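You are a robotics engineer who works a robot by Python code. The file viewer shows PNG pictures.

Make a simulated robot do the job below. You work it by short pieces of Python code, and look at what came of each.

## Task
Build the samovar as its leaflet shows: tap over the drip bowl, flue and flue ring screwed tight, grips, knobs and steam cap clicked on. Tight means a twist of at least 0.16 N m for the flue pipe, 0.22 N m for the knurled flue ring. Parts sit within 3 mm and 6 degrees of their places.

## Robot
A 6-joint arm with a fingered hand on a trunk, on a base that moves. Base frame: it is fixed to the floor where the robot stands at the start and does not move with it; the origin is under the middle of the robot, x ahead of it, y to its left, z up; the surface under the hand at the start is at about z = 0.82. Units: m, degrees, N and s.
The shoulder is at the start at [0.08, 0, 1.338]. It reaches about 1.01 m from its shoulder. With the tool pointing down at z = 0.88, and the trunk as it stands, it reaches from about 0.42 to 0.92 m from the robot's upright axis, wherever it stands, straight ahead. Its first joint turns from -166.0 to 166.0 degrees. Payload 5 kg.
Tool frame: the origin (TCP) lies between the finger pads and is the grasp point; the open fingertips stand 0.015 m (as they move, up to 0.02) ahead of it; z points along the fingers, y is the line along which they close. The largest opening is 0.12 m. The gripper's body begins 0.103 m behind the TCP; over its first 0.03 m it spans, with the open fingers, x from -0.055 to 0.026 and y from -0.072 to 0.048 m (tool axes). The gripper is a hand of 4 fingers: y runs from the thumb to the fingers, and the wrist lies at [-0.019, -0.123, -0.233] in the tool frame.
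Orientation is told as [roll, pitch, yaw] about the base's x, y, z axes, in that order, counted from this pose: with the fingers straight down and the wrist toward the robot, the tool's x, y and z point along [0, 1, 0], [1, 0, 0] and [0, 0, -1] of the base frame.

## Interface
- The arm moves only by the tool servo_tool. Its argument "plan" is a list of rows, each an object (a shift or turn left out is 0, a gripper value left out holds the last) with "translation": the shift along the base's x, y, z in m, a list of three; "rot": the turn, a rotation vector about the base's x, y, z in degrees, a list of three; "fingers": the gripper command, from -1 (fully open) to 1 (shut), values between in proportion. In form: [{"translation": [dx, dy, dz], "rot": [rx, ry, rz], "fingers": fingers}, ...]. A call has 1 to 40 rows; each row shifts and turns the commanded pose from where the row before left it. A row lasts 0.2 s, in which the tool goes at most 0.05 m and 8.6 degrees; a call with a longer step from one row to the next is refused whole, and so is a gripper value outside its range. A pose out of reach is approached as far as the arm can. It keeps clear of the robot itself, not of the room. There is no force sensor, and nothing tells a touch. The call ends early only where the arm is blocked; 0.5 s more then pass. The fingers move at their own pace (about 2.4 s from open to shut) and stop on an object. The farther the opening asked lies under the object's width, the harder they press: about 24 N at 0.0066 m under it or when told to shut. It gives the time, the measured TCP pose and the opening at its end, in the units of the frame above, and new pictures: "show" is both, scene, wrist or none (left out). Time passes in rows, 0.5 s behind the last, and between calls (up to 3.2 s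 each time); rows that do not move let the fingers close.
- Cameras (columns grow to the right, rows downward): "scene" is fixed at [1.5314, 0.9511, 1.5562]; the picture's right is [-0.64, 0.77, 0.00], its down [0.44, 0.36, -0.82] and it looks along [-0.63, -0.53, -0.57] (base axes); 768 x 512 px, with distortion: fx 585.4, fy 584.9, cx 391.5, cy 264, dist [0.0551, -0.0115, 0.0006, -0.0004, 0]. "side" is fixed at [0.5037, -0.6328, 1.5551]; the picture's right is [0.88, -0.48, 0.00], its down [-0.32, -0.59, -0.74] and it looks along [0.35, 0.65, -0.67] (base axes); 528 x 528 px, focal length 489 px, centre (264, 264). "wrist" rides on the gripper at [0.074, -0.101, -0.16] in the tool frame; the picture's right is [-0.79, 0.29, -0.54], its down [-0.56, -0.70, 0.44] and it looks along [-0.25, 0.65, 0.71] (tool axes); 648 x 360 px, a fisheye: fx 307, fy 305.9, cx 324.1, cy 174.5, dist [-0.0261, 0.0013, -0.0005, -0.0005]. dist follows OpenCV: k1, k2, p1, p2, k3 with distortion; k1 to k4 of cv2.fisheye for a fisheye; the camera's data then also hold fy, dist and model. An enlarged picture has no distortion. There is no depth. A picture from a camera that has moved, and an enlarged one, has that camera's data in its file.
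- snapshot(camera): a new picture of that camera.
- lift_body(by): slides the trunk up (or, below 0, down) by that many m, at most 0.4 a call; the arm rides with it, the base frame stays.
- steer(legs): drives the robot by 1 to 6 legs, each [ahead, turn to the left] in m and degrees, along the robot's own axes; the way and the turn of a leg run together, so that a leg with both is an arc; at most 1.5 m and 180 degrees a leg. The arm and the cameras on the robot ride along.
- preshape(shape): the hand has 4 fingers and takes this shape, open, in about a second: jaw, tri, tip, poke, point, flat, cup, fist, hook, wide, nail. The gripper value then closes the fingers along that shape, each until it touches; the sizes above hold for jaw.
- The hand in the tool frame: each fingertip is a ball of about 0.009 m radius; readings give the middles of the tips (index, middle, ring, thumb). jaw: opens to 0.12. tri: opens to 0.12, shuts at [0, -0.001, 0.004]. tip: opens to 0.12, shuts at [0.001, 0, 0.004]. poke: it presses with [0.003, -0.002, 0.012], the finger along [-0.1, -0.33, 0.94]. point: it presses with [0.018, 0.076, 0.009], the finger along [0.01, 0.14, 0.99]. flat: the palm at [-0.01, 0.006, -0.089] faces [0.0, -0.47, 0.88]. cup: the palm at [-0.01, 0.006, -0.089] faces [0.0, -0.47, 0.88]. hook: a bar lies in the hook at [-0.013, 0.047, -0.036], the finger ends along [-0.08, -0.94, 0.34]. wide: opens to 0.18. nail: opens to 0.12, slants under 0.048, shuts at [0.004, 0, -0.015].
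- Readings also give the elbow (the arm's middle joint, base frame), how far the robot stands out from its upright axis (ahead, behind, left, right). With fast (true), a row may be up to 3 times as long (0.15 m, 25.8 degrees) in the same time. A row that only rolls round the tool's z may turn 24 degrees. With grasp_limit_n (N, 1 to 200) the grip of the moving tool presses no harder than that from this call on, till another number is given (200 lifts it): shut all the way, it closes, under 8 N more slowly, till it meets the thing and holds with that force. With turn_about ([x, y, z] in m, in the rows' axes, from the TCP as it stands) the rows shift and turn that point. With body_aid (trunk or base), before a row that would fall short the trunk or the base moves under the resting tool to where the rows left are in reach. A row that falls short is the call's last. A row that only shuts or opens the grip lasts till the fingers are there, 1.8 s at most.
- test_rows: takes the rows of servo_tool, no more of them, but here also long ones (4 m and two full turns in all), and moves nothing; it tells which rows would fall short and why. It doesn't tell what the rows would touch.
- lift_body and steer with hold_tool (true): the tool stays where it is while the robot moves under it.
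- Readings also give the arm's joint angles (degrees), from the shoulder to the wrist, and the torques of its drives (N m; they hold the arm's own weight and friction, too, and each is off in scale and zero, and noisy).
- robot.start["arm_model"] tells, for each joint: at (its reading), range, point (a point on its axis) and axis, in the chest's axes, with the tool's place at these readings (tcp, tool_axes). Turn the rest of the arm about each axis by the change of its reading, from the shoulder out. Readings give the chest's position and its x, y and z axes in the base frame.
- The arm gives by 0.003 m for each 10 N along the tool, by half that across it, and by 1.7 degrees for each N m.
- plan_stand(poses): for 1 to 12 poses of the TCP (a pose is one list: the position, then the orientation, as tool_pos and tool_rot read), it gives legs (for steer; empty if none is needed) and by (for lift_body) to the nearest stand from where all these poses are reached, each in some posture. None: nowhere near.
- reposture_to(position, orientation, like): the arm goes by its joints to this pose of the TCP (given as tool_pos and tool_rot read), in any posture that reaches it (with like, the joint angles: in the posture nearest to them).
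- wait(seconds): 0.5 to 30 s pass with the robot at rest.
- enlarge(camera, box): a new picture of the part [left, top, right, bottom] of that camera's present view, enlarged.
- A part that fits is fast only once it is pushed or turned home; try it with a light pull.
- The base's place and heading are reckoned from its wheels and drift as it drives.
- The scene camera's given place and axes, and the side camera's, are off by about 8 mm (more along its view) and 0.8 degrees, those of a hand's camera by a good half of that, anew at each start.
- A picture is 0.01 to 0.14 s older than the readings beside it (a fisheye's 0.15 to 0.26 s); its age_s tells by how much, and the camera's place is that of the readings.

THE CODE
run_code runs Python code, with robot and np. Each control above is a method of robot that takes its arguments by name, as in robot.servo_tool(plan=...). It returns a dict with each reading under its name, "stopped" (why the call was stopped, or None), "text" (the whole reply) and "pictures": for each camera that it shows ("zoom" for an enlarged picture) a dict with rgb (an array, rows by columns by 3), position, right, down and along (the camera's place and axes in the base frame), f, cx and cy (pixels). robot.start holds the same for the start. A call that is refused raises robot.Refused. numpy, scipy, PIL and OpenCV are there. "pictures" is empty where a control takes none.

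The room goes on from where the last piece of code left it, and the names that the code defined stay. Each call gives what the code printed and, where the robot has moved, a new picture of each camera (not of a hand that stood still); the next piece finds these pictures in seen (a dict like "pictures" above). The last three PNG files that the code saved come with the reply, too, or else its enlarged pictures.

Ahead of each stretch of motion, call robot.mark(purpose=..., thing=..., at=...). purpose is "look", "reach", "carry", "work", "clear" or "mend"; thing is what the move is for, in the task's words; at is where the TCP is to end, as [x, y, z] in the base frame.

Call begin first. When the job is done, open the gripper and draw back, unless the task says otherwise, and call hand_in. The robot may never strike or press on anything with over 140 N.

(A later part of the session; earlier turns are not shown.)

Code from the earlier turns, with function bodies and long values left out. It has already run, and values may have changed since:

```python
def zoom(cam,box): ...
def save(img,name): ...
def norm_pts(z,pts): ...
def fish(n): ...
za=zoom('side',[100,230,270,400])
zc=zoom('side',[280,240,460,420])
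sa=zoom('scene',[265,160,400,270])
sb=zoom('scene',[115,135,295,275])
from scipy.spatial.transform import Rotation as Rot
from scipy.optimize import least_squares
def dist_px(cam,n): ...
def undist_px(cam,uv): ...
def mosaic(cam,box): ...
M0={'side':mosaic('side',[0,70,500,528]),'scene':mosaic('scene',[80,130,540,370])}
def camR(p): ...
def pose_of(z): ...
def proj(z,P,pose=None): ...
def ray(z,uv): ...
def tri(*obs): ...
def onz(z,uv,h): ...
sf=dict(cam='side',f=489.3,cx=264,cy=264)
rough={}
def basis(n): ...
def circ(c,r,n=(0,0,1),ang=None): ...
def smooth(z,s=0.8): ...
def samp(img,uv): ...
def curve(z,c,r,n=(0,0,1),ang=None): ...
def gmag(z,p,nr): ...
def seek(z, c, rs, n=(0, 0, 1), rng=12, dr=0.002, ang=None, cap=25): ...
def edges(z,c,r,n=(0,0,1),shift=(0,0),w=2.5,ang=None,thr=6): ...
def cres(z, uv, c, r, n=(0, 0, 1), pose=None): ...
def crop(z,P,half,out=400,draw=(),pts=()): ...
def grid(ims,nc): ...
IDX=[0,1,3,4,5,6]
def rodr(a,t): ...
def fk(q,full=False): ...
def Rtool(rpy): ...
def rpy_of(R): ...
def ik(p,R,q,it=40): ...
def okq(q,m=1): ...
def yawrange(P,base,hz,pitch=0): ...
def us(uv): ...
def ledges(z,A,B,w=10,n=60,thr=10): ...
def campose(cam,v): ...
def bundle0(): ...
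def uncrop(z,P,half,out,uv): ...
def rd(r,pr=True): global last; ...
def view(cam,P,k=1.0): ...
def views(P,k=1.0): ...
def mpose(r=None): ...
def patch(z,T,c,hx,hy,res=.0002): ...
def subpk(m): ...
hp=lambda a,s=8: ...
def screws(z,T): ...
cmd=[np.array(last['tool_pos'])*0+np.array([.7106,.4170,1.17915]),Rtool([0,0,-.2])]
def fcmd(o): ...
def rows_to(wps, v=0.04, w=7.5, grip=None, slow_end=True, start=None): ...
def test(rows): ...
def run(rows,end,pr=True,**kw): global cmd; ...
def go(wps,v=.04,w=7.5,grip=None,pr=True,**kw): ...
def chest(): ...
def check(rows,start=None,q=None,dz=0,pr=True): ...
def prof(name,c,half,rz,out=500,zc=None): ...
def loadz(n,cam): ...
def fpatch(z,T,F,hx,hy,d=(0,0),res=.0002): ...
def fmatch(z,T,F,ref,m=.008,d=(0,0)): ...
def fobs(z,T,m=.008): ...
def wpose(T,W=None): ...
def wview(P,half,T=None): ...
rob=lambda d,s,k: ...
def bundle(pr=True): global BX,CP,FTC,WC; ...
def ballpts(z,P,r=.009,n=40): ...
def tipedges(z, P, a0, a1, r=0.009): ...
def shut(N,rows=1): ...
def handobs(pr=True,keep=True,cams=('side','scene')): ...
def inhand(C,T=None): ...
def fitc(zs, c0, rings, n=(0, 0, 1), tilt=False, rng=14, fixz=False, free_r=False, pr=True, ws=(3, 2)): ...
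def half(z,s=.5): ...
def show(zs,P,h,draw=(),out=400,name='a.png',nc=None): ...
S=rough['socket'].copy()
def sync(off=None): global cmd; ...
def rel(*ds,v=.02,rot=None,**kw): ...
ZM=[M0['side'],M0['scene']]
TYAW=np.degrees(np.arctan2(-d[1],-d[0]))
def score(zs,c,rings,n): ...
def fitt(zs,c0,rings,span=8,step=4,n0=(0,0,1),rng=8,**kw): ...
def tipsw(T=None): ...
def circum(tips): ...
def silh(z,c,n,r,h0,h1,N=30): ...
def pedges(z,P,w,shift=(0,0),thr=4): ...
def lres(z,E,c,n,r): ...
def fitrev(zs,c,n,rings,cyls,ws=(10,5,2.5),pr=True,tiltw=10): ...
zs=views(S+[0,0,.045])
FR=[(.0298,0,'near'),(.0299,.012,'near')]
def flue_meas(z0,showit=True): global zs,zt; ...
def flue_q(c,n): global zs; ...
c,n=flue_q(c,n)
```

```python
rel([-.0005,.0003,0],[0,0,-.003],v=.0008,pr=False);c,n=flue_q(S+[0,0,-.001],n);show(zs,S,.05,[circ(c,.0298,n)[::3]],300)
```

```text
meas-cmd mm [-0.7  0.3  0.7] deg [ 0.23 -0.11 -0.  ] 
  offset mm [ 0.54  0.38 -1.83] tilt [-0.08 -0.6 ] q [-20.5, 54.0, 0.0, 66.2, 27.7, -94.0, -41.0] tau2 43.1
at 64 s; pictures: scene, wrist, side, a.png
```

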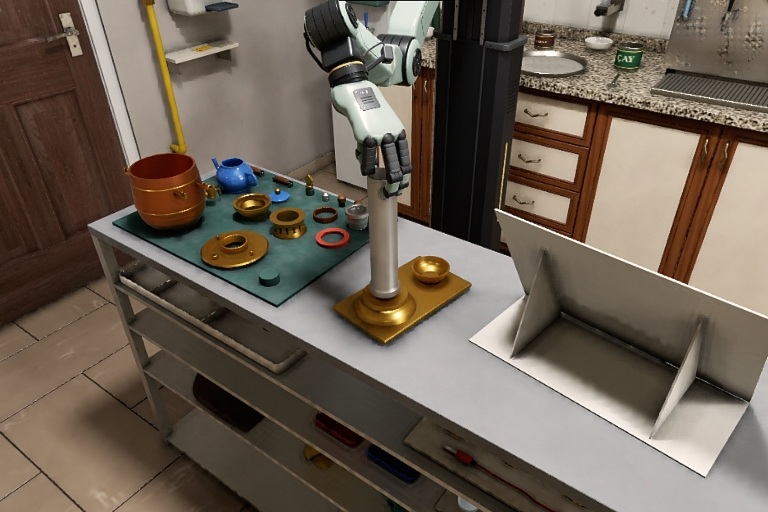

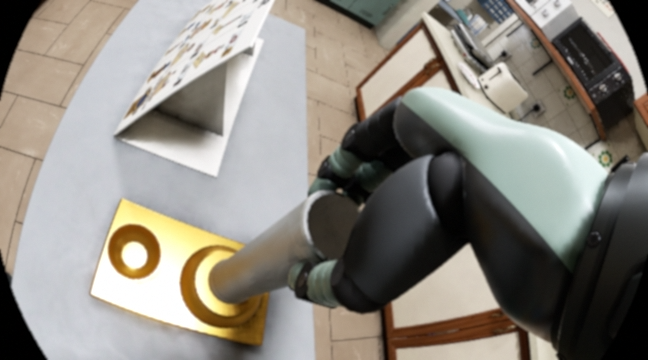

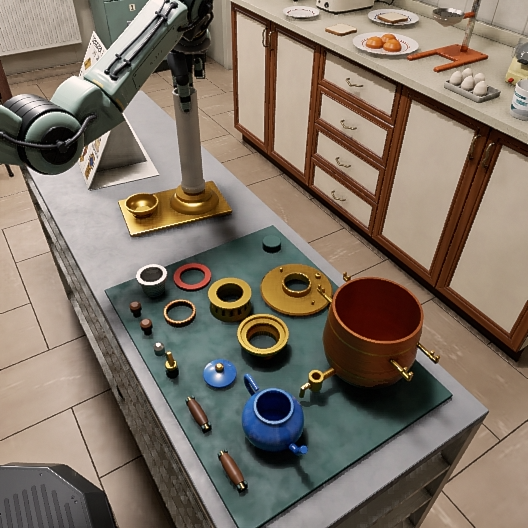

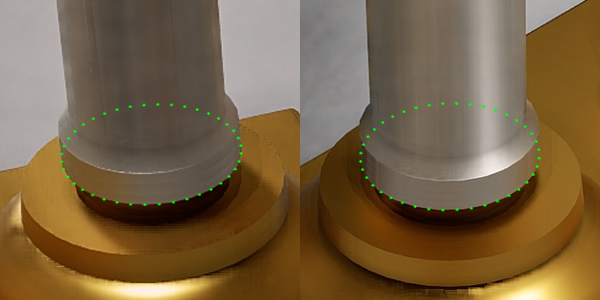

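```python
robot.mark(purpose='carry',thing='flue pipe',at=[float(S[0]),float(S[1]),1.096])
go([(cmd[0]+[-.0002,.0017,-.002],Rtool([0,0.3,70])),(cmd[0]+[-.0002,.0017,-.0065],None)],v=.0018,pr=True);c,n=flue_q(S+[0,0,-.005],n);show(zs,S,.05,[circ(c,.0298,n)[::3]],300)
```

```text
t 65.6 pos [0.8573, 0.3559, 1.0997] rot [0.0, 0.2, 70.0] open 0.0438 stop None 
 q [-20.9, 53.9, 0.0, 65.9, 27.1, -93.4, -41.3] tau [-0.49, 41.33, 0.85, 8.01, 1.07, 1.02, 0.07] chest [0.1309, -0.0001, 1.4069] 
 tips [[0.0128, 0.0301, 0.0039], [-0.0106, 0.0303, 0.0049], [-0.0323, -0.0048, -0.0775], [0.0012, -0.0327, 0.0032]]
 meas-cmd mm [ 1.3 -0.   3.3] deg [ 0.09 -0.03 -0.  ] 
  offset mm [-0.16 -0.1  -5.97] tilt [0.19 0.19] q [-20.9, 53.9, 0.0, 65.9, 27.1, -93.4, -41.3] tau2 41.33
at 66 s; pictures: scene, wrist, side, a.png
```

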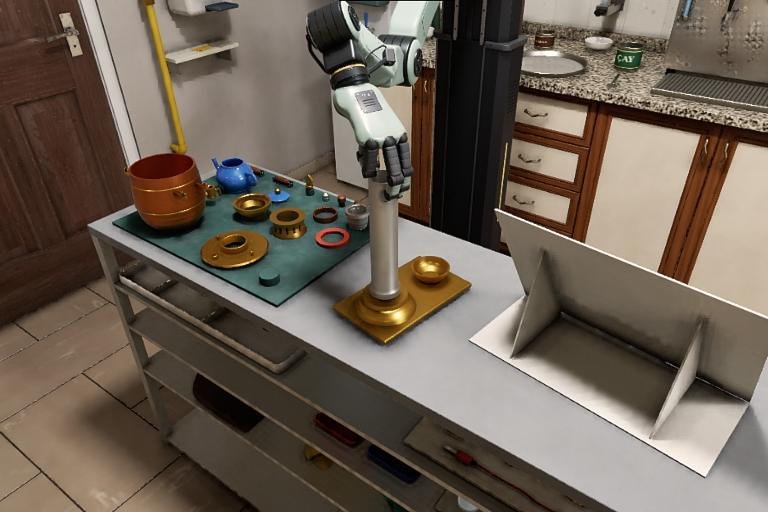

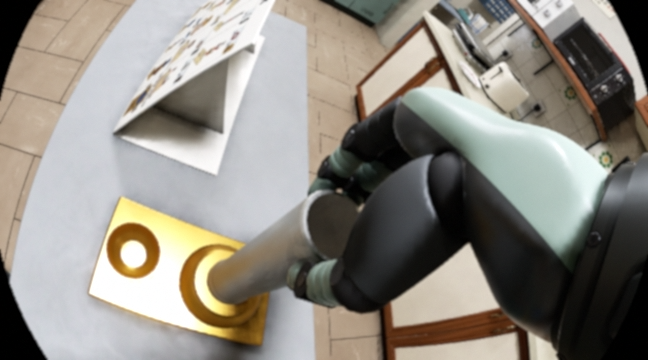

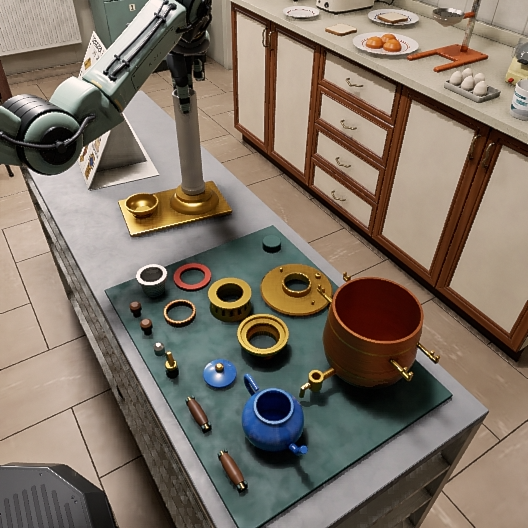

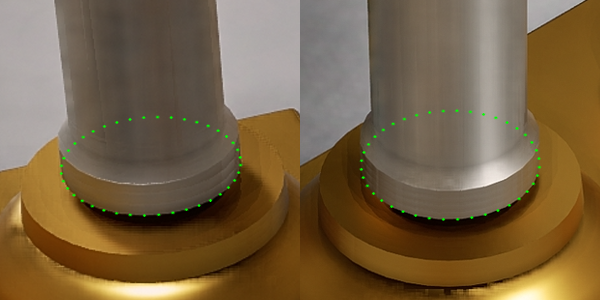

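```python
def wrench(r=None,tau0=None):
    r=r or last;p,Rr,ps,axs=fk(r['joint angles'],True);J=np.r_[np.cross(axs,p-ps).T,axs.T];return J
BOWL=np.array([0.7245,0.3693,0.8641]);S0=S.copy();BOWL0=BOWL.copy();TYAW0=TYAW
def tray(zs=None,pr=True):
    global S,BOWL,TYAW
    zs=zs or views(S);zb_=views(BOWL)
    c,_,D=fitc(zs,S,[(.0438,-.012,'near'),(.0438,-.0235,'near')][:1],rng=14,fixz=True,pr=False)
    b,_,D2=fitc(zb_,BOWL,[(.0399,0),(.0368,0)],rng=24,fixz=True,pr=False)
    az=lambda d:np.degrees(np.arctan2(d[1],d[0]));dy=az(c-b)-az(S0-BOWL0)
    S=c;BOWL=b;TYAW=TYAW0+dy
    if pr: print(' tray shift mm',np.round((c-S0)*1e3,1)[:2],'turn',round(dy,2),'dist',round(np.linalg.norm((c-b)[:2])*1e3,1))
def twist(deg,dz=0,w=8,axis=None,**kw):
    n=int(np.ceil(abs(deg)/w));wps=[];ax=cmd[0] if axis is None else np.array([axis[0],axis[1],cmd[0][2]])
    for k in range(1,n+1):
        Rz=Rot.from_rotvec([0,0,deg*k/n],degrees=True).as_matrix();wps.append((ax+Rz@(cmd[0]-ax)+[0,0,dz*k/n],Rz@cmd[1]))
    rows,end=rows_to(wps,w=w,grip=kw.pop('grip',None));Q=check(rows,pr=False)
    assert all(okq(q) for q in Q),Q
    return run(rows,end,**kw)
robot.mark(purpose='work',thing='flue pipe',at=[float(S[0]),float(S[1]),1.094])
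twist(-125,-.0015)
c,n=flue_q(S+[0,0,-.007],n);tray();show(zs,S,.05,[circ(c,.0298,n)[::3]],300)
```

```text
t 69.3 pos [0.8561, 0.3563, 1.0989] rot [0.1, 0.0, -55.2] open 0.0437 stop None 
 q [-38.7, 63.4, 0.0, 45.3, -38.8, -107.0, 81.3] tau [1.11, 34.93, 0.24, 6.48, -1.37, -0.56, -0.2] chest [0.1298, 0.0007, 1.4066] 
 tips [[0.0128, 0.0301, 0.0039], [-0.0106, 0.0303, 0.0049], [-0.0323, -0.0048, -0.0775], [0.0007, -0.0325, 0.0032]]
 meas-cmd mm [0.1 0.4 4. ] deg [-0.19 -0.25 -0.2 ] 
  offset mm [-0.    0.05 -6.63] tilt [-0.03 -0.08] q [-38.7, 63.4, 0.0, 45.3, -38.8, -107.0, 81.3] tau2 34.93
 tray shift mm [0. 0.] turn 0.0 dist 131.2
at 69 s; pictures: scene, wrist, side, a.png
```

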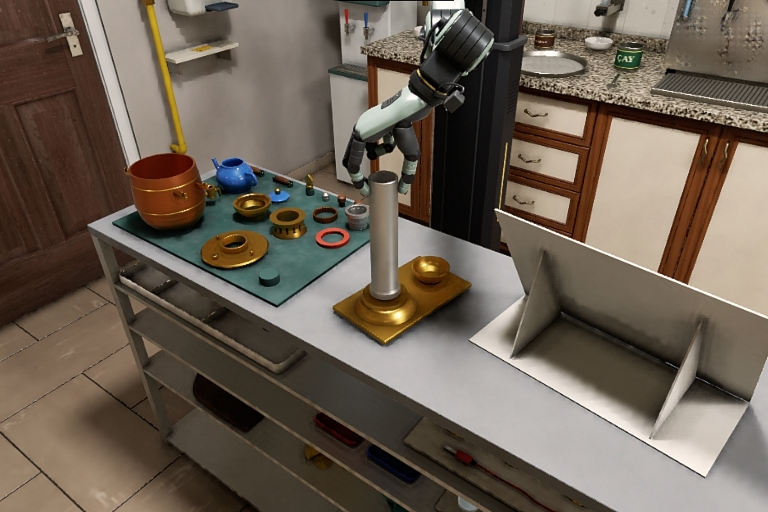

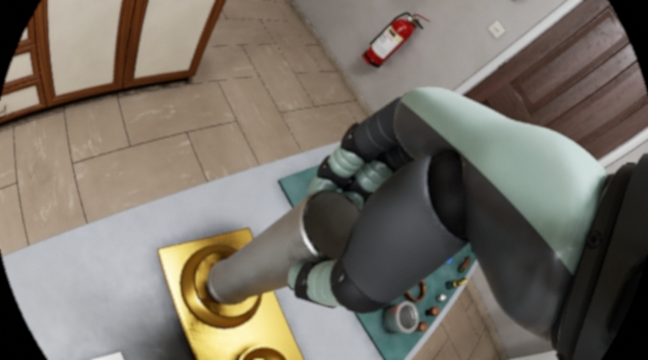

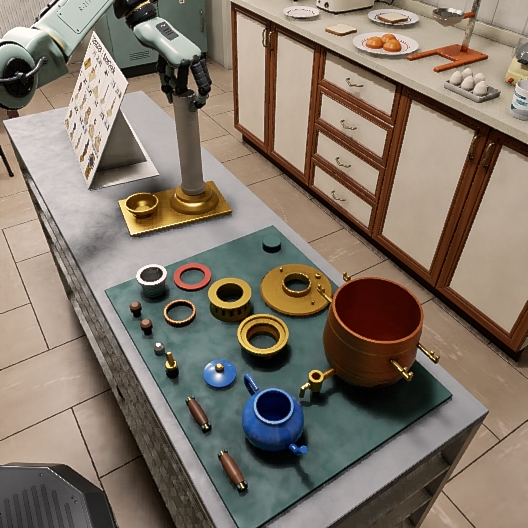

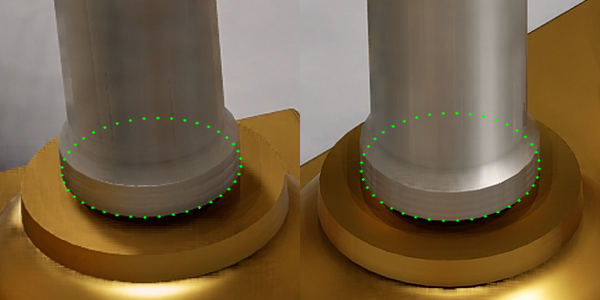

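```python
def regrip(back,opening,N,w=15):
    n=int(np.ceil(back/w))+1;wt=np.ones(n);wt[0]=wt[-1]=.5;wt*=back/wt.sum();ax=-cmd[1][:,2]
    rows=[{'fingers':fcmd(opening)}]+[{'rot':[float(x) for x in ax*a]} for a in wt]
    end=[cmd[0].copy(),Rot.from_rotvec(ax*back,degrees=True).as_matrix()@cmd[1]]
    Q=check(rows,pr=False);assert all(okq(q) for q in Q),Q
    run(rows+[{'fingers':1.0}],end,pr=False,grasp_limit_n=N);print('  regrip tips',last['fingertips'],circum(last['fingertips']),'tau',last['joint torques'])
regrip(150,.07,16)
c,n=flue_q(c,n)
twist(-150,-.0025)
c,n=flue_q(c-[0,0,.0015],n);tray();show(zs,S,.05,[circ(c,.0298,n)[::3]],300)
```

```text
meas-cmd mm [-0.7 -0.1  1.4] deg [-0.16  0.04  0.  ] 
  regrip tips [[0.0109, 0.0307, 0.0053], [-0.0112, 0.0309, 0.0044], [-0.0329, -0.0085, -0.068], [0.0, -0.0321, 0.0027]] (array([-0.0004,  0.0003]), np.float64(0.032422647539477774)) tau [-0.44, 42.57, 1.06, 8.41, 1.41, 0.44, 0.1]
  offset mm [-0.06  0.01 -6.65] tilt [ 0.   -0.09] q [-19.3, 63.1, 0.0, 45.4, 36.2, -96.6, -67.6] tau2 42.57
t 79.3 pos [0.8561, 0.3553, 1.0955] rot [0.3, -0.5, -55.4] open 0.0445 stop None 
 q [-38.8, 63.2, 0.0, 45.2, -39.2, -106.8, 81.8] tau [1.6, 42.06, 0.98, 7.75, -2.02, -0.29, -0.14] chest [0.1297, 0.0009, 1.4085] 
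 tips [[0.0116, 0.0299, 0.005], [-0.0108, 0.0298, 0.0047], [-0.0323, -0.0049, -0.0779], [0.0024, -0.0332, 0.0032]]
 meas-cmd mm [ 0.1 -0.6  3.1] deg [-0.11 -0.26 -0.4 ] 
  offset mm [-0.01  0.02 -7.44] tilt [-0.03 -0.08] q [-38.8, 63.2, 0.0, 45.2, -39.2, -106.8, 81.8] tau2 42.06
 tray shift mm [0. 0.] turn 0.0 dist 131.2
at 79 s; pictures: scene, wrist, side, a.png
```

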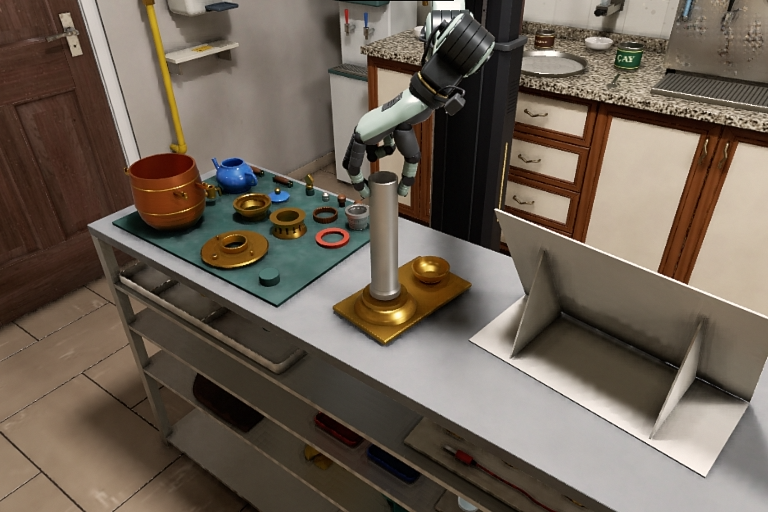

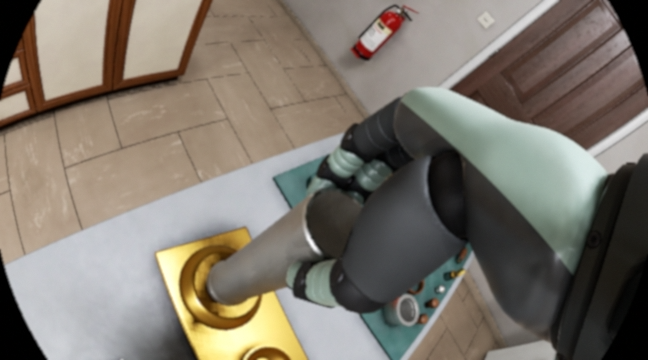

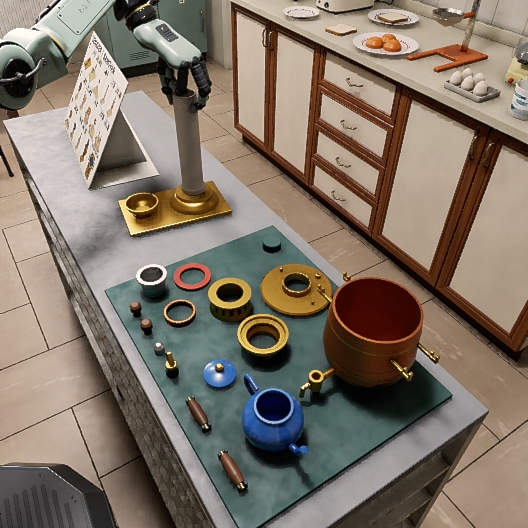

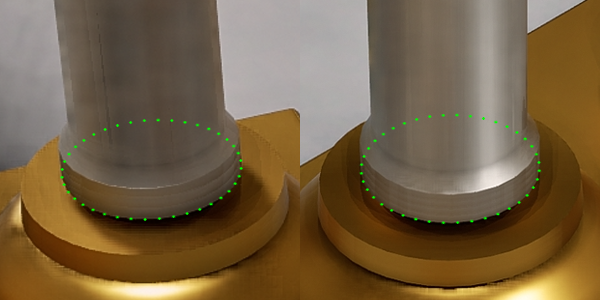

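```python
SIG=np.array([.35,.5,.35,.07,.06,.06])
def wr(tau,tau0,q):
    p,Rr,ps,axs=fk(q,True);J=np.r_[np.cross(axs,p-ps).T,axs.T];A=np.r_[J.T/SIG[:,None],np.diag([1/10]*3+[1/.3,1/.3,1/2])]
    b=np.r_[(np.array(tau)-np.array(tau0))[IDX]/SIG,np.zeros(6)];w=np.linalg.lstsq(A,b,rcond=None)[0];sd=np.sqrt(np.diag(np.linalg.inv(A.T@A)));return w,sd
ta=last['joint torques'];qa=last['joint angles'];ra=last['tool_rot']
run([{'fingers':fcmd(.07)}],cmd,pr=False);print(last['joint torques'],ra,last['tool_rot'],wr(ta,last['joint torques'],qa));TAUF=last['joint torques']
def back(deg,N,w=15,dz=0):
    n=int(np.ceil(deg/w))+1;wt=np.ones(n);wt[0]=wt[-1]=.5;wt*=deg/wt.sum();ax=-cmd[1][:,2]
    rows=[{'rot':[float(x) for x in ax*a]} for a in wt]
    end=[cmd[0].copy(),Rot.from_rotvec(ax*deg,degrees=True).as_matrix()@cmd[1]]
    Q=check(rows,pr=False);assert all(okq(q) for q in Q),Q
    run(rows+[{'fingers':1.0}],end,pr=False,grasp_limit_n=N);print('  regrip tips',last['fingertips'],circum(last['fingertips']),'tau',last['joint torques'])
back(150,10)
twist(-150,-.001)
c,n=flue_q(c-[0,0,.0005],n);tray();print(wr(last['joint torques'],TAUF,qa));save(np.zeros((8,8,3)),'a.png')
```

```text
meas-cmd mm [ 0.2 -0.2  2.1] deg [-0.09 -0.12 -0.2 ] 
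[-0.73, 42.36, 1.04, 8.07, -1.41, 0.3, 0.19] [0.3, -0.5, -55.4] [0.2, -0.4, -55.2] (array([-0.7173, -4.3163,  0.8522,  0.116 ,  0.1481,  0.2835]), array([1.0144, 0.8599, 0.5794, 0.2068, 0.2351, 0.1672]))
 meas-cmd mm [0.8 1.7 0.4] deg [ 0.14  0.17 -0.2 ] 
  regrip tips [[0.0111, 0.0294, 0.0048], [-0.0106, 0.0297, 0.0053], [-0.0327, -0.008, -0.0676], [0.0007, -0.034, 0.0035]] (array([-0.0002, -0.0013]), np.float64(0.03270853009529541)) tau [0.06, 42.46, 0.77, 8.0, 1.36, 0.35, 0.05]
t 89.9 pos [0.8562, 0.3568, 1.0939] rot [0.0, 0.0, -55.0] open 0.0424 stop None 
 q [-38.7, 63.1, 0.0, 45.0, -38.8, -106.5, 81.7] tau [-1.04, 42.42, 1.34, 7.94, -1.28, 0.24, 0.05] chest [0.1301, -0.0005, 1.4069] 
 tips [[0.0119, 0.0303, 0.0049], [-0.012, 0.0287, 0.0046], [-0.0324, -0.0046, -0.0778], [-0.0012, -0.0325, 0.0027]]
 meas-cmd mm [0.2 0.9 2.5] deg [ 0.03 -0.3   0.  ] 
  offset mm [-0.04  0.   -8.25] tilt [ 0.01 -0.05] q [-38.7, 63.1, 0.0, 45.0, -38.8, -106.5, 81.7] tau2 42.42
 tray shift mm [0. 0.] turn -0.0 dist 131.2
(array([-0.4868,  0.0488,  0.1348,  0.0125,  0.0546,  0.1232]), array([1.0144, 0.8599, 0.5794, 0.2068, 0.2351, 0.1672]))
at 90 s; pictures: scene, wrist, side, a.png
```

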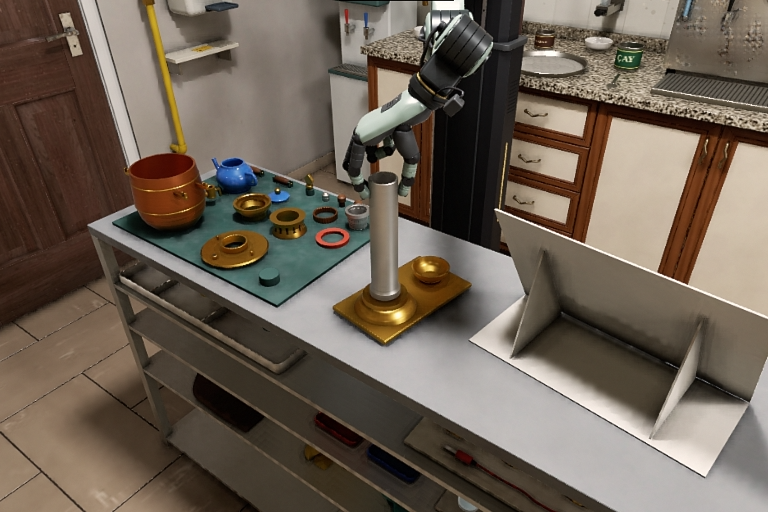

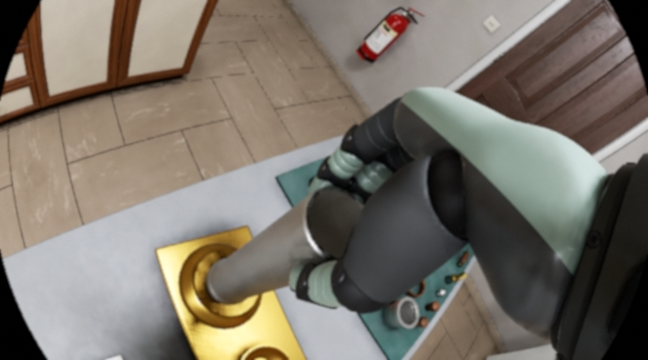

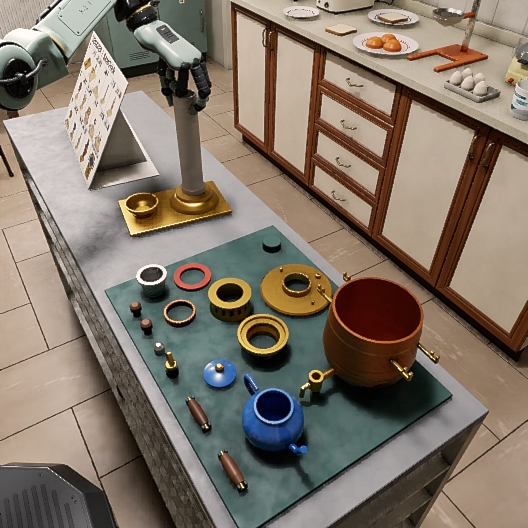

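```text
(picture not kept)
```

```python
for k in range(5):
    z0=c[2];regrip(150,.07,10)
    twist(-150,-.0008,pr=False);print('  ',last['tool_rot'],last['joint torques'],last['fingertips'])
    c,n=flue_q(c-[0,0,.0005],n);tray();print('  sank mm',round((z0-c[2])*1e3,2),wr(last['joint torques'],TAUF,qa)[0])
    if z0-c[2]<.00062 or abs(TYAW-TYAW0)>1: break
show(zs,S,.05,[circ(c,.0298,n)[::3]],300)
```

```text
meas-cmd mm [-1.6  0.7 -1. ] deg [ 0.19  0.12 -0.1 ] 
  regrip tips [[0.0115, 0.0293, 0.0047], [-0.0115, 0.0299, 0.0048], [-0.0335, -0.0082, -0.0728], [-0.0001, -0.0343, 0.0024]] (array([-0.0008, -0.0013]), np.float64(0.03299427155576282)) tau [0.59, 42.87, 0.5, 8.15, 1.03, 0.26, 0.16]
 meas-cmd mm [0.2 0.3 0.2] deg [ 0.14 -0.02 -0.2 ] 
   [0.4, 0.1, -55.2] [-2.1, 43.64, 0.75, 9.14, -1.37, -0.19, -0.07] [[0.0117, 0.0304, 0.0047], [-0.012, 0.0285, 0.005], [-0.0332, -0.0046, -0.0772], [-0.0001, -0.0343, 0.0024]]
  offset mm [-0.04  0.04 -9.06] tilt [-0.   -0.05] q [-38.7, 62.5, 0.0, 46.0, -38.8, -106.5, 81.9] tau2 43.64
 tray shift mm [0. 0.] turn 0.0 dist 131.2
  sank mm 0.81 [-3.5303 -0.2195  3.2675  0.0632 -0.0663  0.2482]
 meas-cmd mm [-0.8  0.4  2.5] deg [ 0.06 -0.14 -0.2 ] 
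  regrip tips [[0.012, 0.0292, 0.0049], [-0.0108, 0.0282, 0.005], [-0.0329, -0.0074, -0.0728], [-0.0006, -0.0343, 0.0042]] (array([ 0.0019, -0.0018]), np.float64(0.03259545006270715)) tau [-0.53, 42.84, 0.98, 7.94, 1.14, 0.31, 0.18]
 meas-cmd mm [1.  0.5 1.5] deg [-0.14 -0.41 -0.1 ] 
   [0.0, -0.5, -55.1] [-1.77, 43.17, 0.62, 8.26, -1.31, -0.16, 0.0] [[0.0118, 0.0299, 0.0048], [-0.0111, 0.0298, 0.0042], [-0.0333, -0.0046, -0.0765], [-0.0006, -0.0343, 0.0042]]
  offset mm [-0.06  0.06 -9.86] tilt [ 0.   -0.08] q [-38.9, 63.0, 0.0, 44.9, -39.2, -106.3, 81.8] tau2 43.17
 tray shift mm [0. 0.] turn 0.0 dist 131.2
  sank mm 0.8 [-2.4929  0.0724  1.843  -0.0264  0.0339  0.0988]
 meas-cmd mm [-0.6 -0.   1.9] deg [ 0.25  0.17 -0.3 ] 
  regrip tips [[0.0109, 0.0304, 0.0038], [-0.0123, 0.0292, 0.0037], [-0.0335, -0.0085, -0.0723], [0.0004, -0.0328, 0.0035]] (array([ 0.0009, -0.0004]), np.float64(0.03239872244816967)) tau [-0.14, 43.97, 1.11, 8.55, 1.14, 0.45, 0.06]
 meas-cmd mm [-0.5 -0.   2. ] deg [-0.22  0.03 -0.3 ] 
   [0.0, 0.1, -55.3] [-0.69, 41.75, 1.01, 8.01, -1.3, 0.07, -0.03] [[0.0114, 0.0294, 0.0049], [-0.0106, 0.0297, 0.0044], [-0.033, -0.0045, -0.078], [0.0013, -0.0334, 0.0037]]
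  offset mm [ -0.09   0.04 -10.68] tilt [ 0.03 -0.07] q [-38.7, 63.0, 0.0, 45.0, -38.8, -106.4, 81.9] tau2 41.75
 tray shift mm [0. 0.] turn -0.0 dist 131.2
  sank mm 0.82 [-1.1241 -0.9716 -0.102   0.1028  0.026   0.2274]
 meas-cmd mm [-0.4  0.1  1.8] deg [-0.1  -0.01  0.  ] 
  regrip tips [[0.0108, 0.0306, 0.0046], [-0.0106, 0.0297, 0.0044], [-0.0325, -0.0077, -0.0677], [0.0001, -0.033, 0.0027]] (array([ 0.0014, -0.0005]), np.float64(0.03250868984549048)) tau [-0.32, 41.39, 0.57, 8.22, 1.37, 0.43, 0.11]
 meas-cmd mm [ 0.  -0.6  2.5] deg [-0.02 -0.5  -0.2 ] 
   [0.4, -0.6, -55.2] [-0.56, 43.72, 1.06, 9.39, -1.48, 0.56, 0.25] [[0.0122, 0.0317, 0.0052], [-0.011, 0.029, 0.0051], [-0.033, -0.0045, -0.0776], [0.0007, -0.0328, 0.0036]]
  offset mm [ -0.14  -0.03 -11.54] tilt [ 0.06 -0.03] q [-38.9, 62.5, 0.0, 45.9, -39.4, -106.5, 81.8] tau2 43.72
 tray shift mm [0. 0.] turn 0.0 dist 131.1
  sank mm 0.86 [ 0.3894 -0.0214  2.0049  0.2372  0.0132  0.0688]
 meas-cmd mm [0.6 0.9 3.1] deg [-0.04  0.05 -0.1 ] 
  regrip tips [[0.0111, 0.0296, 0.0044], [-0.0108, 0.0288, 0.0041], [-0.0332, -0.0082, -0.0722], [0.0002, -0.0328, 0.0043]] (array([ 0.0012, -0.0008]), np.float64(0.03198625133483459)) tau [-0.17, 43.94, 1.06, 7.75, 1.16, 0.43, 0.09]
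 meas-cmd mm [3.5 1.3 5. ] deg [-0.01 -0.44  0.1 ] 
   [0.2, 0.0, -54.9] [-0.31, 39.44, 1.18, 6.05, -1.27, -1.17, -0.19] [[0.012, 0.0296, 0.0047], [-0.0123, 0.0302, 0.0044], [-0.0328, -0.0053, -0.078], [0.0048, -0.0316, 0.0043]]
  offset mm [ -0.17  -0.08 -11.86] tilt [0.03 0.07] q [-38.7, 63.3, 0.0, 44.6, -38.7, -106.0, 81.7] tau2 39.44
 tray shift mm [0. 0.] turn -0.0 dist 131.2
  sank mm 0.32 [-4.1898 -3.0684 -2.0652 -0.065   0.1207  0.071 ]
at 141 s; pictures: scene, wrist, side, a.png
```

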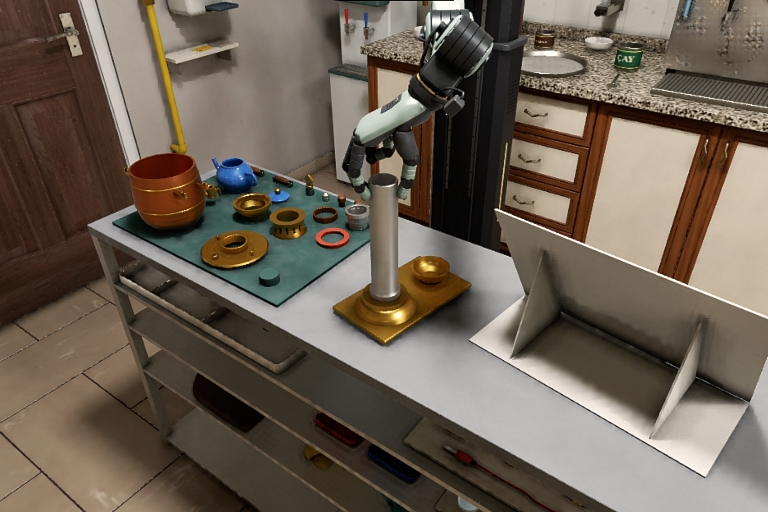

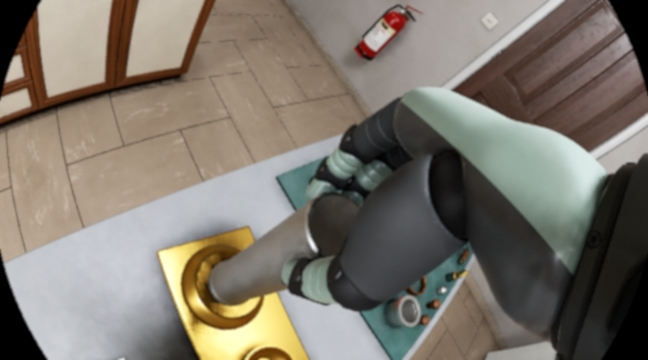

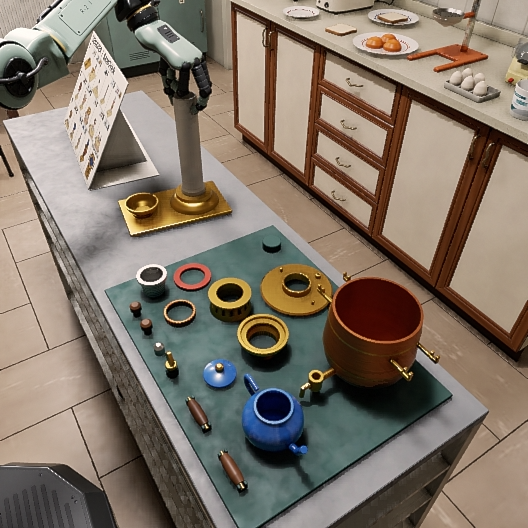

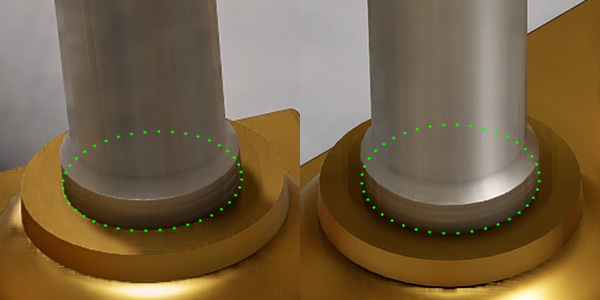

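```python
regrip(70,.07,22)
r0=dict(last);z0=c[2]
twist(-35,0,w=5)
c,n=flue_q(c,n);tray();print('  sank mm',round((z0-c[2])*1e3,2));r1=dict(last)
run([{'fingers':fcmd(.075)}],cmd);print('twist estimate',wr(r1['joint torques'],last['joint torques'],last['joint angles']),r1['tool_rot'],last['tool_rot'])
c,n=flue_q(c,n);FLB=c.copy()
# measure the collar and gasket
CO=rough['collar'];GA=rough['gasket']
save(grid([crop(z,CO-[0,0,.018],.06,450,draw=[circ(CO,.042)[::3],circ(CO-[0,0,.04],.044)[::3],circ(CO-[0,0,.016],.035)[::3]]) for z in ZM]+[crop(z,GA,.05,450,draw=[circ(GA,.039)[::3],circ(GA-[0,0,.009],.039)[::3]]) for z in ZM],2),'a.png')
```

```text
meas-cmd mm [1.  1.1 4. ] deg [ 0.01 -0.03 -0.  ] 
  regrip tips [[0.012, 0.0296, 0.0047], [-0.011, 0.0295, 0.004], [-0.0325, -0.0076, -0.0736], [0.0009, -0.0316, 0.0022]] (array([0.0006, 0.0001]), np.float64(0.031657074849016406)) tau [-0.63, 38.26, 0.9, 8.0, -0.14, 0.82, 0.08]
t 148.8 pos [0.8561, 0.3499, 1.0909] rot [0.1, 0.0, -19.4] open 0.0369 stop None 
 q [-35.8, 49.9, 0.0, 72.5, -29.8, -97.9, 44.2] tau [-6.19, 44.89, 1.09, 8.86, 1.13, 2.4, 1.56] chest [0.129, -0.0024, 1.4072] 
 tips [[0.0107, 0.0293, 0.0053], [-0.0121, 0.0254, 0.0047], [-0.0338, -0.0047, -0.0777], [-0.0058, -0.0306, 0.0031]]
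 meas-cmd mm [ 0.1 -6.   3.5] deg [-0.16 -0.19  0.6 ] 
  offset mm [ -0.15   0.18 -11.48] tilt [0.26 0.51] q [-35.8, 49.9, 0.0, 72.5, -29.8, -97.9, 44.2] tau2 44.89
 tray shift mm [-0.1  0.2] turn -0.05 dist 131.1
  sank mm -0.38
t 150.4 pos [0.857, 0.3568, 1.0921] rot [0.2, 0.2, -20.0] open 0.075 stop None 
 q [-36.1, 50.5, 0.0, 71.6, -30.1, -97.9, 45.3] tau [-0.01, 38.54, 0.89, 8.41, -0.98, 0.86, 0.07] chest [0.1294, -0.0007, 1.4061] 
 tips [[0.0112, 0.0456, 0.0045], [-0.0111, 0.0473, 0.0044], [-0.0333, -0.0095, -0.0666], [-0.0006, -0.0475, 0.0046]]
 meas-cmd mm [1.  0.9 4.7] deg [-0.   -0.03 -0.  ] 
twist estimate (array([ 3.6632, 13.8871,  2.849 , -0.0823,  0.6754, -1.3274]), array([0.967 , 0.7824, 0.6273, 0.1855, 0.2303, 0.1285])) [0.1, 0.0, -19.4] [0.2, 0.2, -20.0]
  offset mm [  0.02  -0.16 -11.81] tilt [0.02 0.02] q [-36.1, 50.5, 0.0, 71.6, -30.1, -97.9, 45.3] tau2 38.54
at 150 s; pictures: scene, wrist, side, a.png
```

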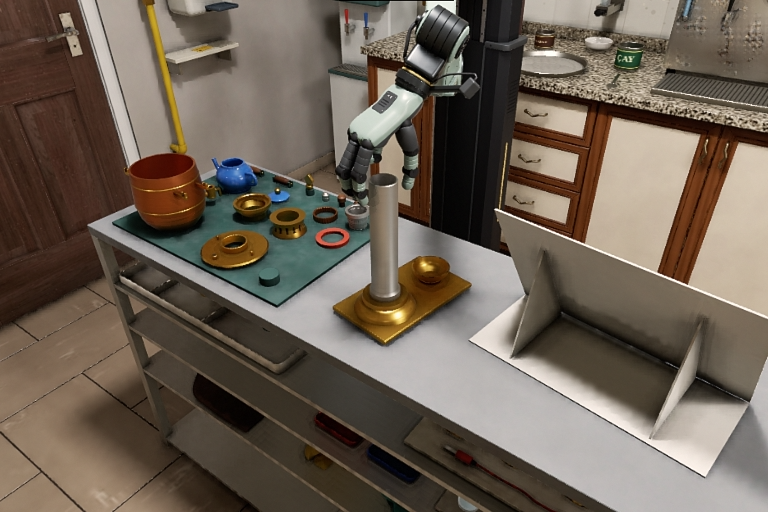

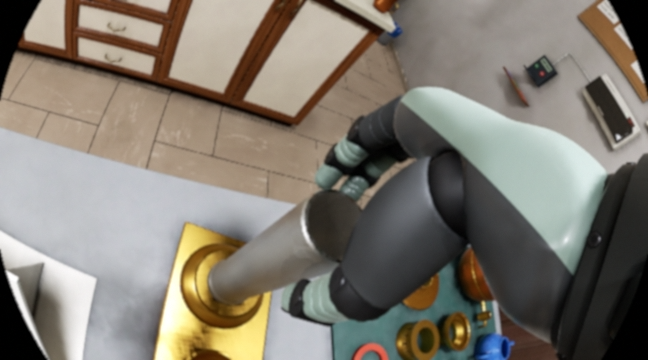

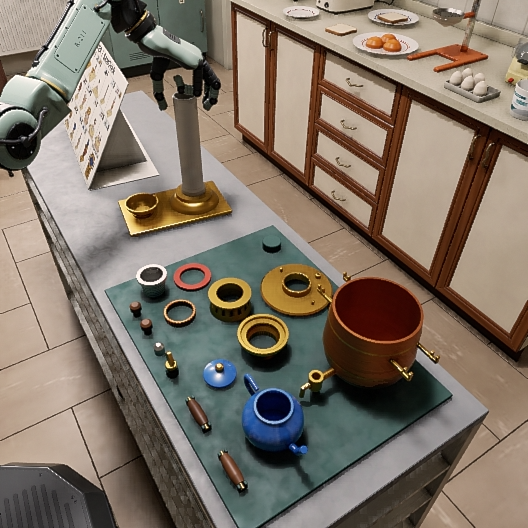

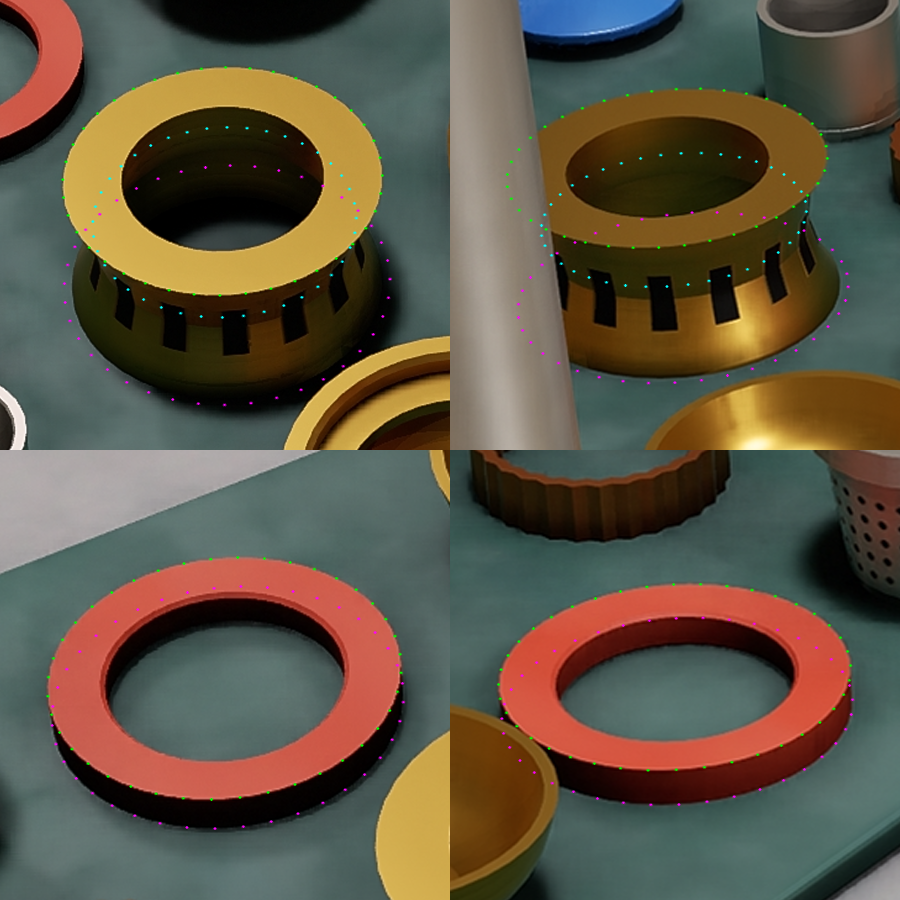

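```python
robot.mark(purpose='clear',thing='flue pipe',at=[0.835,0.28,1.14])
go([(cmd[0]+[0,0,.05],None),(cmd[0]+[-.012,-.04,.06],None),(cmd[0]+[-.03,-.11,.035],Rtool([0,0,-30]))],v=.035)
ZT_tri=[mosaic('side',[110,20,270,170]),None];Ttri=mpose();ftri=last['fingertips']
ZT_tri[1]=view('scene',Ttri[0]+[0,0,.06],1.4)
robot.mark(purpose='reach',thing='vent collar',at=[float(CO[0]),float(CO[1]),.851])
rd(robot.preshape(shape='tip'));h=handobs();Ttip=(h['T'][0]+h['off'],h['T'][1]);ftip=last['fingertips']
ZT=views(Ttip[0]+[0,0,.055],1.3)
Pc=Ttip[0]+[0,0,.055]
save(grid([crop(z,Pc,.1,700) for z in ZT],2),'a.png')
```

```text
t 152.3 pos [0.826, 0.2479, 1.1279] rot [0.0, 0.2, -30.4] open 0.0751 stop None 
 q [-30.3, 44.9, 0.0, 90.6, -34.1, -111.4, 41.0] tau [-0.61, 34.59, 0.53, 6.93, -0.76, 0.85, 0.14] chest [0.1295, -0.0006, 1.4061] 
 tips [[0.0112, 0.0456, 0.0045], [-0.0111, 0.0473, 0.0044], [-0.0312, -0.0091, -0.0665], [-0.0006, -0.0475, 0.0046]]
 meas-cmd mm [0.  2.  5.5] deg [ 0.1   0.17 -0.4 ] 
t 153.2 pos [0.8257, 0.2484, 1.1277] rot [0.3, 0.1, -30.3] open 0.1128 stop None 
 q [-30.4, 44.9, 0.0, 90.6, -34.0, -111.2, 41.0] tau [-0.39, 35.7, 0.91, 7.37, -0.91, 0.88, 0.1] chest [0.1293, -0.001, 1.4061] 
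 tips [[0.0002, 0.068, 0.003], [-0.012, -0.0035, -0.0527], [-0.0312, -0.0091, -0.0665], [-0.0009, -0.0702, 0.002]]
 hand seen [('side', 0), ('side', 1), ('scene', 0), ('scene', 1)] seen-read mm [ 0.8 -0.6 -0.4] seen-cmd [0.5 1.9 5. ]
at 155 s; pictures: scene, wrist, side, a.png
```

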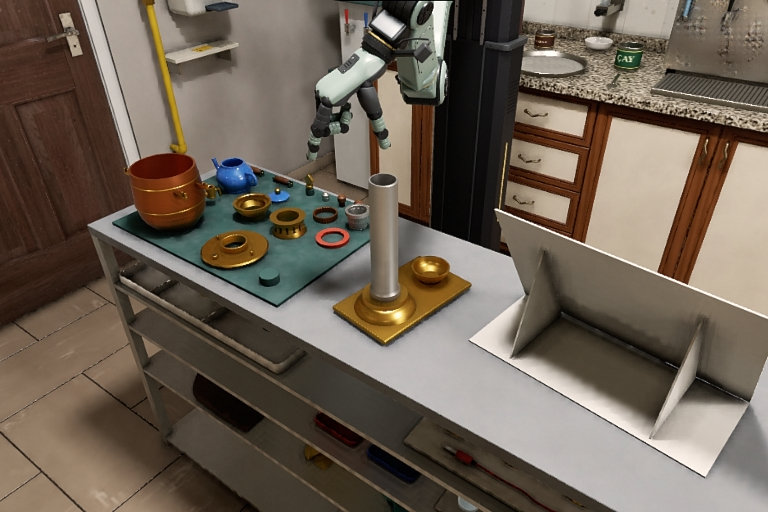

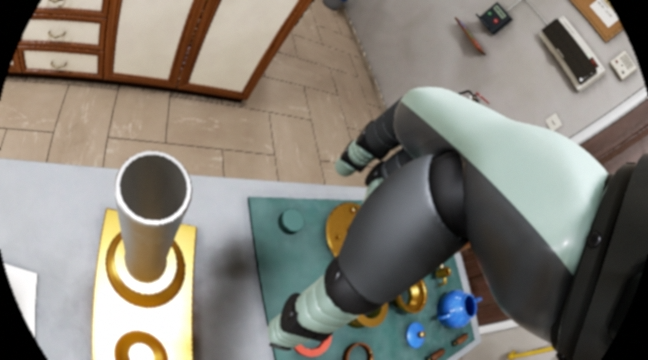

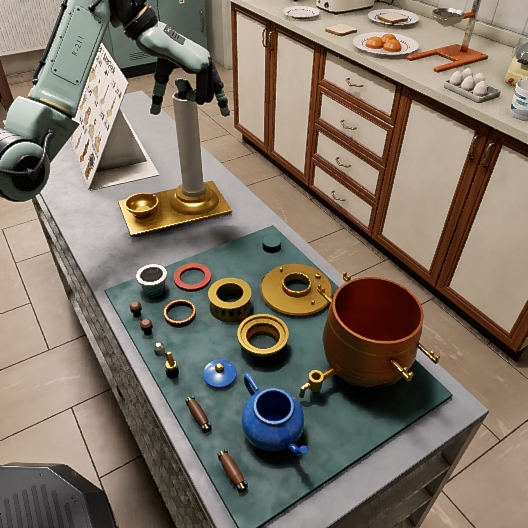

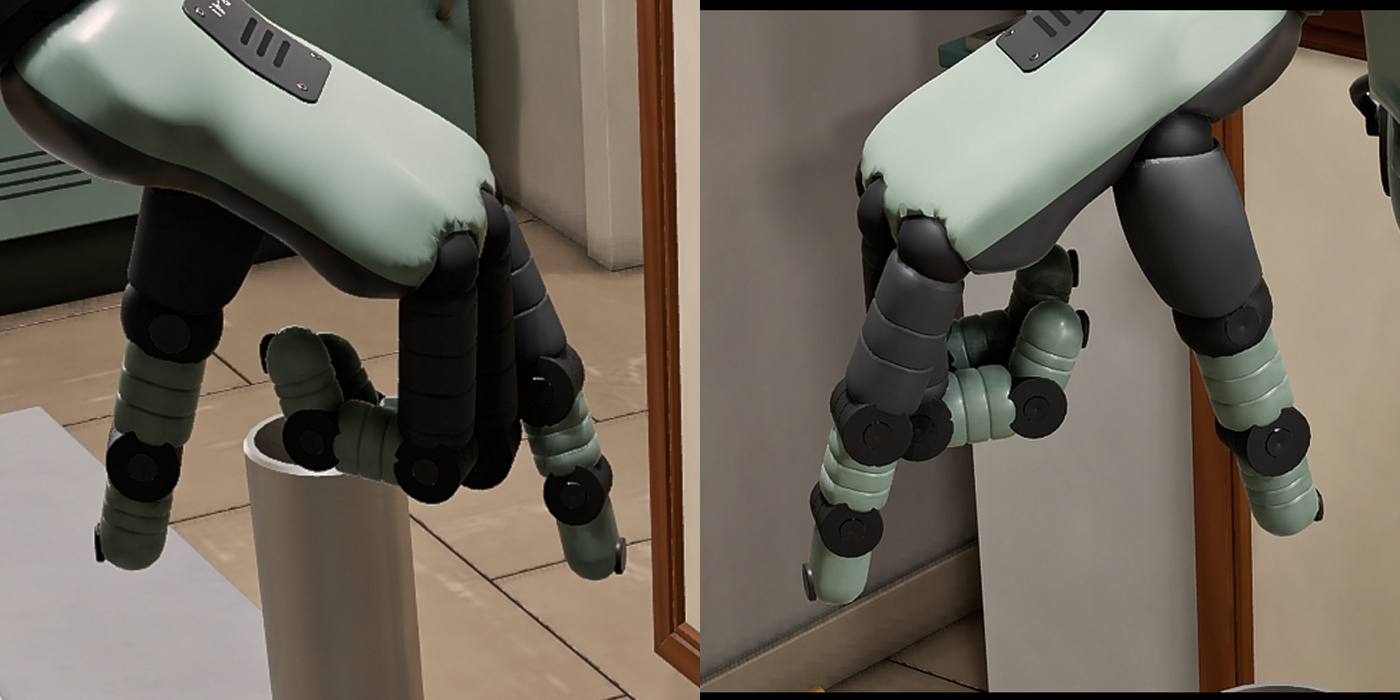

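```python
cmd[0]=cmd[0]+[.0005,.0015,.0048]
U=lambda i,uv:uncrop(ZT[i],Pc,.1,700,(uv[0]-700*i,uv[1]))
tt=lambda P:(P-Ttip[0])@Ttip[1]
def onx(i,uv,x):
    c,d=ray(ZT[i],U(i,uv));c=tt(c);d=d@Ttip[1];return c+d*(x-c[0])/d[0]
def both(u0,u1,h=.0095):
    s=least_squares(lambda p:np.r_[proj(ZT[0],Ttip[1]@(p-[h,0,0])+Ttip[0])-U(0,u0),proj(ZT[1],Ttip[1]@(p+[h,0,0])+Ttip[0])-U(1,u1)],[0,0,-.03],x_scale=1e-3);return s.x,np.abs(s.fun).max()
print('iPIP',both((543,398),(879,437)),'iDIP',both((571,494),(851,531)),'\ntMCP',both((168,334),(1243,327),.011),'tIP',both((140,467),(1278,441)))
print('iMCP',onx(1,(928,245),.016),'tCMC',onx(1,(1183,138),.003),'\nmPIP',onx(1,(925,428),-.002),'mDIP',onx(1,(1038,408),-.002),'mMCP',both((492,205),(876,205),0))
print('rMCP',onx(0,(457,258),-.042),'rPIP',onx(0,(427,474),-.046),'rDIP',onx(0,(310,440),-.044))
print('palm -x edge',[onx(0,u,-.05) for u in ((400,298),(330,280),(260,225),(150,187),(50,150),(440,230))])
print('palm +x edge',[onx(1,u,.02) for u in ((975,272),(1040,255),(1110,185),(1230,120),(900,200))])
```

```text
iPIP (array([ 0.0076,  0.055 , -0.0433]), np.float64(0.5925646188755991)) iDIP (array([ 0.0044,  0.0636, -0.0158]), np.float64(3.779023074275756)) 
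tMCP (array([ 0.0072, -0.0516, -0.0604]), np.float64(2.101326165047226)) tIP (array([ 0.0024, -0.0638, -0.0222]), np.float64(1.5945905789231745))
iMCP [ 0.016   0.0369 -0.0953] tCMC [ 0.003  -0.0411 -0.1117] 
mPIP [-0.002   0.0375 -0.0362] mDIP [-0.002   0.0038 -0.0374] mMCP (array([-0.0088,  0.0445, -0.0999]), np.float64(1.1417910949417092))
rMCP [-0.042   0.0381 -0.098 ] rPIP [-0.046   0.0264 -0.0395] rDIP [-0.044  -0.0057 -0.0475]
palm -x edge [array([-0.05  ,  0.0233, -0.09  ]), array([-0.05  ,  0.005 , -0.0943]), array([-0.05  , -0.0122, -0.1083]), array([-0.05  , -0.0401, -0.1174]), array([-0.05  , -0.065 , -0.1261]), array([-0.05  ,  0.0352, -0.1082])]
palm +x edge [array([ 0.02  ,  0.0252, -0.0876]), array([ 0.02  ,  0.0065, -0.0899]), array([ 0.02  , -0.0144, -0.1069]), array([ 0.02  , -0.0495, -0.1207]), array([ 0.02  ,  0.0446, -0.1099])]
at 155 s; pictures: none, as the robot has not moved
```

```python
p0,e=tri((M0['side'],proj(M0['side'],onz(sf,(263,333),.862))),(M0['scene'],proj(M0['scene'],onz(sf,(263,333),.862))));print(p0)
zcr=views(p0,1.0);best=None
for dz in (-.008,-.004,0,.004):
    o=fitc(zcr,onz(sf,(263,333),.862+dz),[(.0455,0)],rng=12,free_r=True,ws=(5,3,2))
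    s_=score(zcr,o[0],[(np.linalg.norm(o[2][0][0]-o[0]),0)],o[1])
    if best is None or s_>best[0]: best=(s_,o)
CR=best[1][0];Dcr=best[1][2]
l0,e=tri((zc,(49,123)),(sb,(485,388)));zl=views(l0,1.15)
LI,n,Dl=fitc(zl,l0,[(.0305,0),(.027,0)],rng=4,free_r=True)
r0_,e=tri((za,(248,253)),(sa,(349,245)));RI,n,Dr=fitc(ZM,r0_,[(.0308,0),(.0275,0)],rng=3,free_r=True)
ims=[crop(z,CR-[0,0,.012],.06,450,draw=Dcr+[circ([CR[0],CR[1],.829],.031)[::3]]) for z in zcr]+[crop(z,LI-[0,0,.012],.085,450,draw=Dl+[circ(LI-[0,0,.014],.072)[::3]]) for z in zl]+[crop(z,RI-[0,0,.005],.04,450,draw=Dr+[circ([RI[0],RI[1],.829],.031)[::3]]) for z in ZM]
save(grid(ims,2),'a.png')
```

```text
[ 0.7876 -0.1256  0.862 ]
 fit [ 0.7902 -0.1192  0.8501] tilt deg [-0.  0.] r [0.0452] inl [24, 30]
 fit [ 0.7857 -0.1291  0.8607] tilt deg [0. 0.] r [0.0463] inl [32, 35]
 fit [ 0.7874 -0.1261  0.8627] tilt deg [ 0. -0.] r [0.0464] inl [120, 42]
 fit [ 0.7848 -0.1308  0.8692] tilt deg [-0. -0.] r [0.0459] inl [119, 110]
 fit [ 0.9155 -0.0368  0.856 ] tilt deg [ 0. -0.] r [0.0298 0.0265] inl [203, 156]
 fit [0.6791 0.0122 0.8441] tilt deg [-0. -0.] r [0.03   0.0266] inl [108, 132]
at 158 s; pictures: a.png
```

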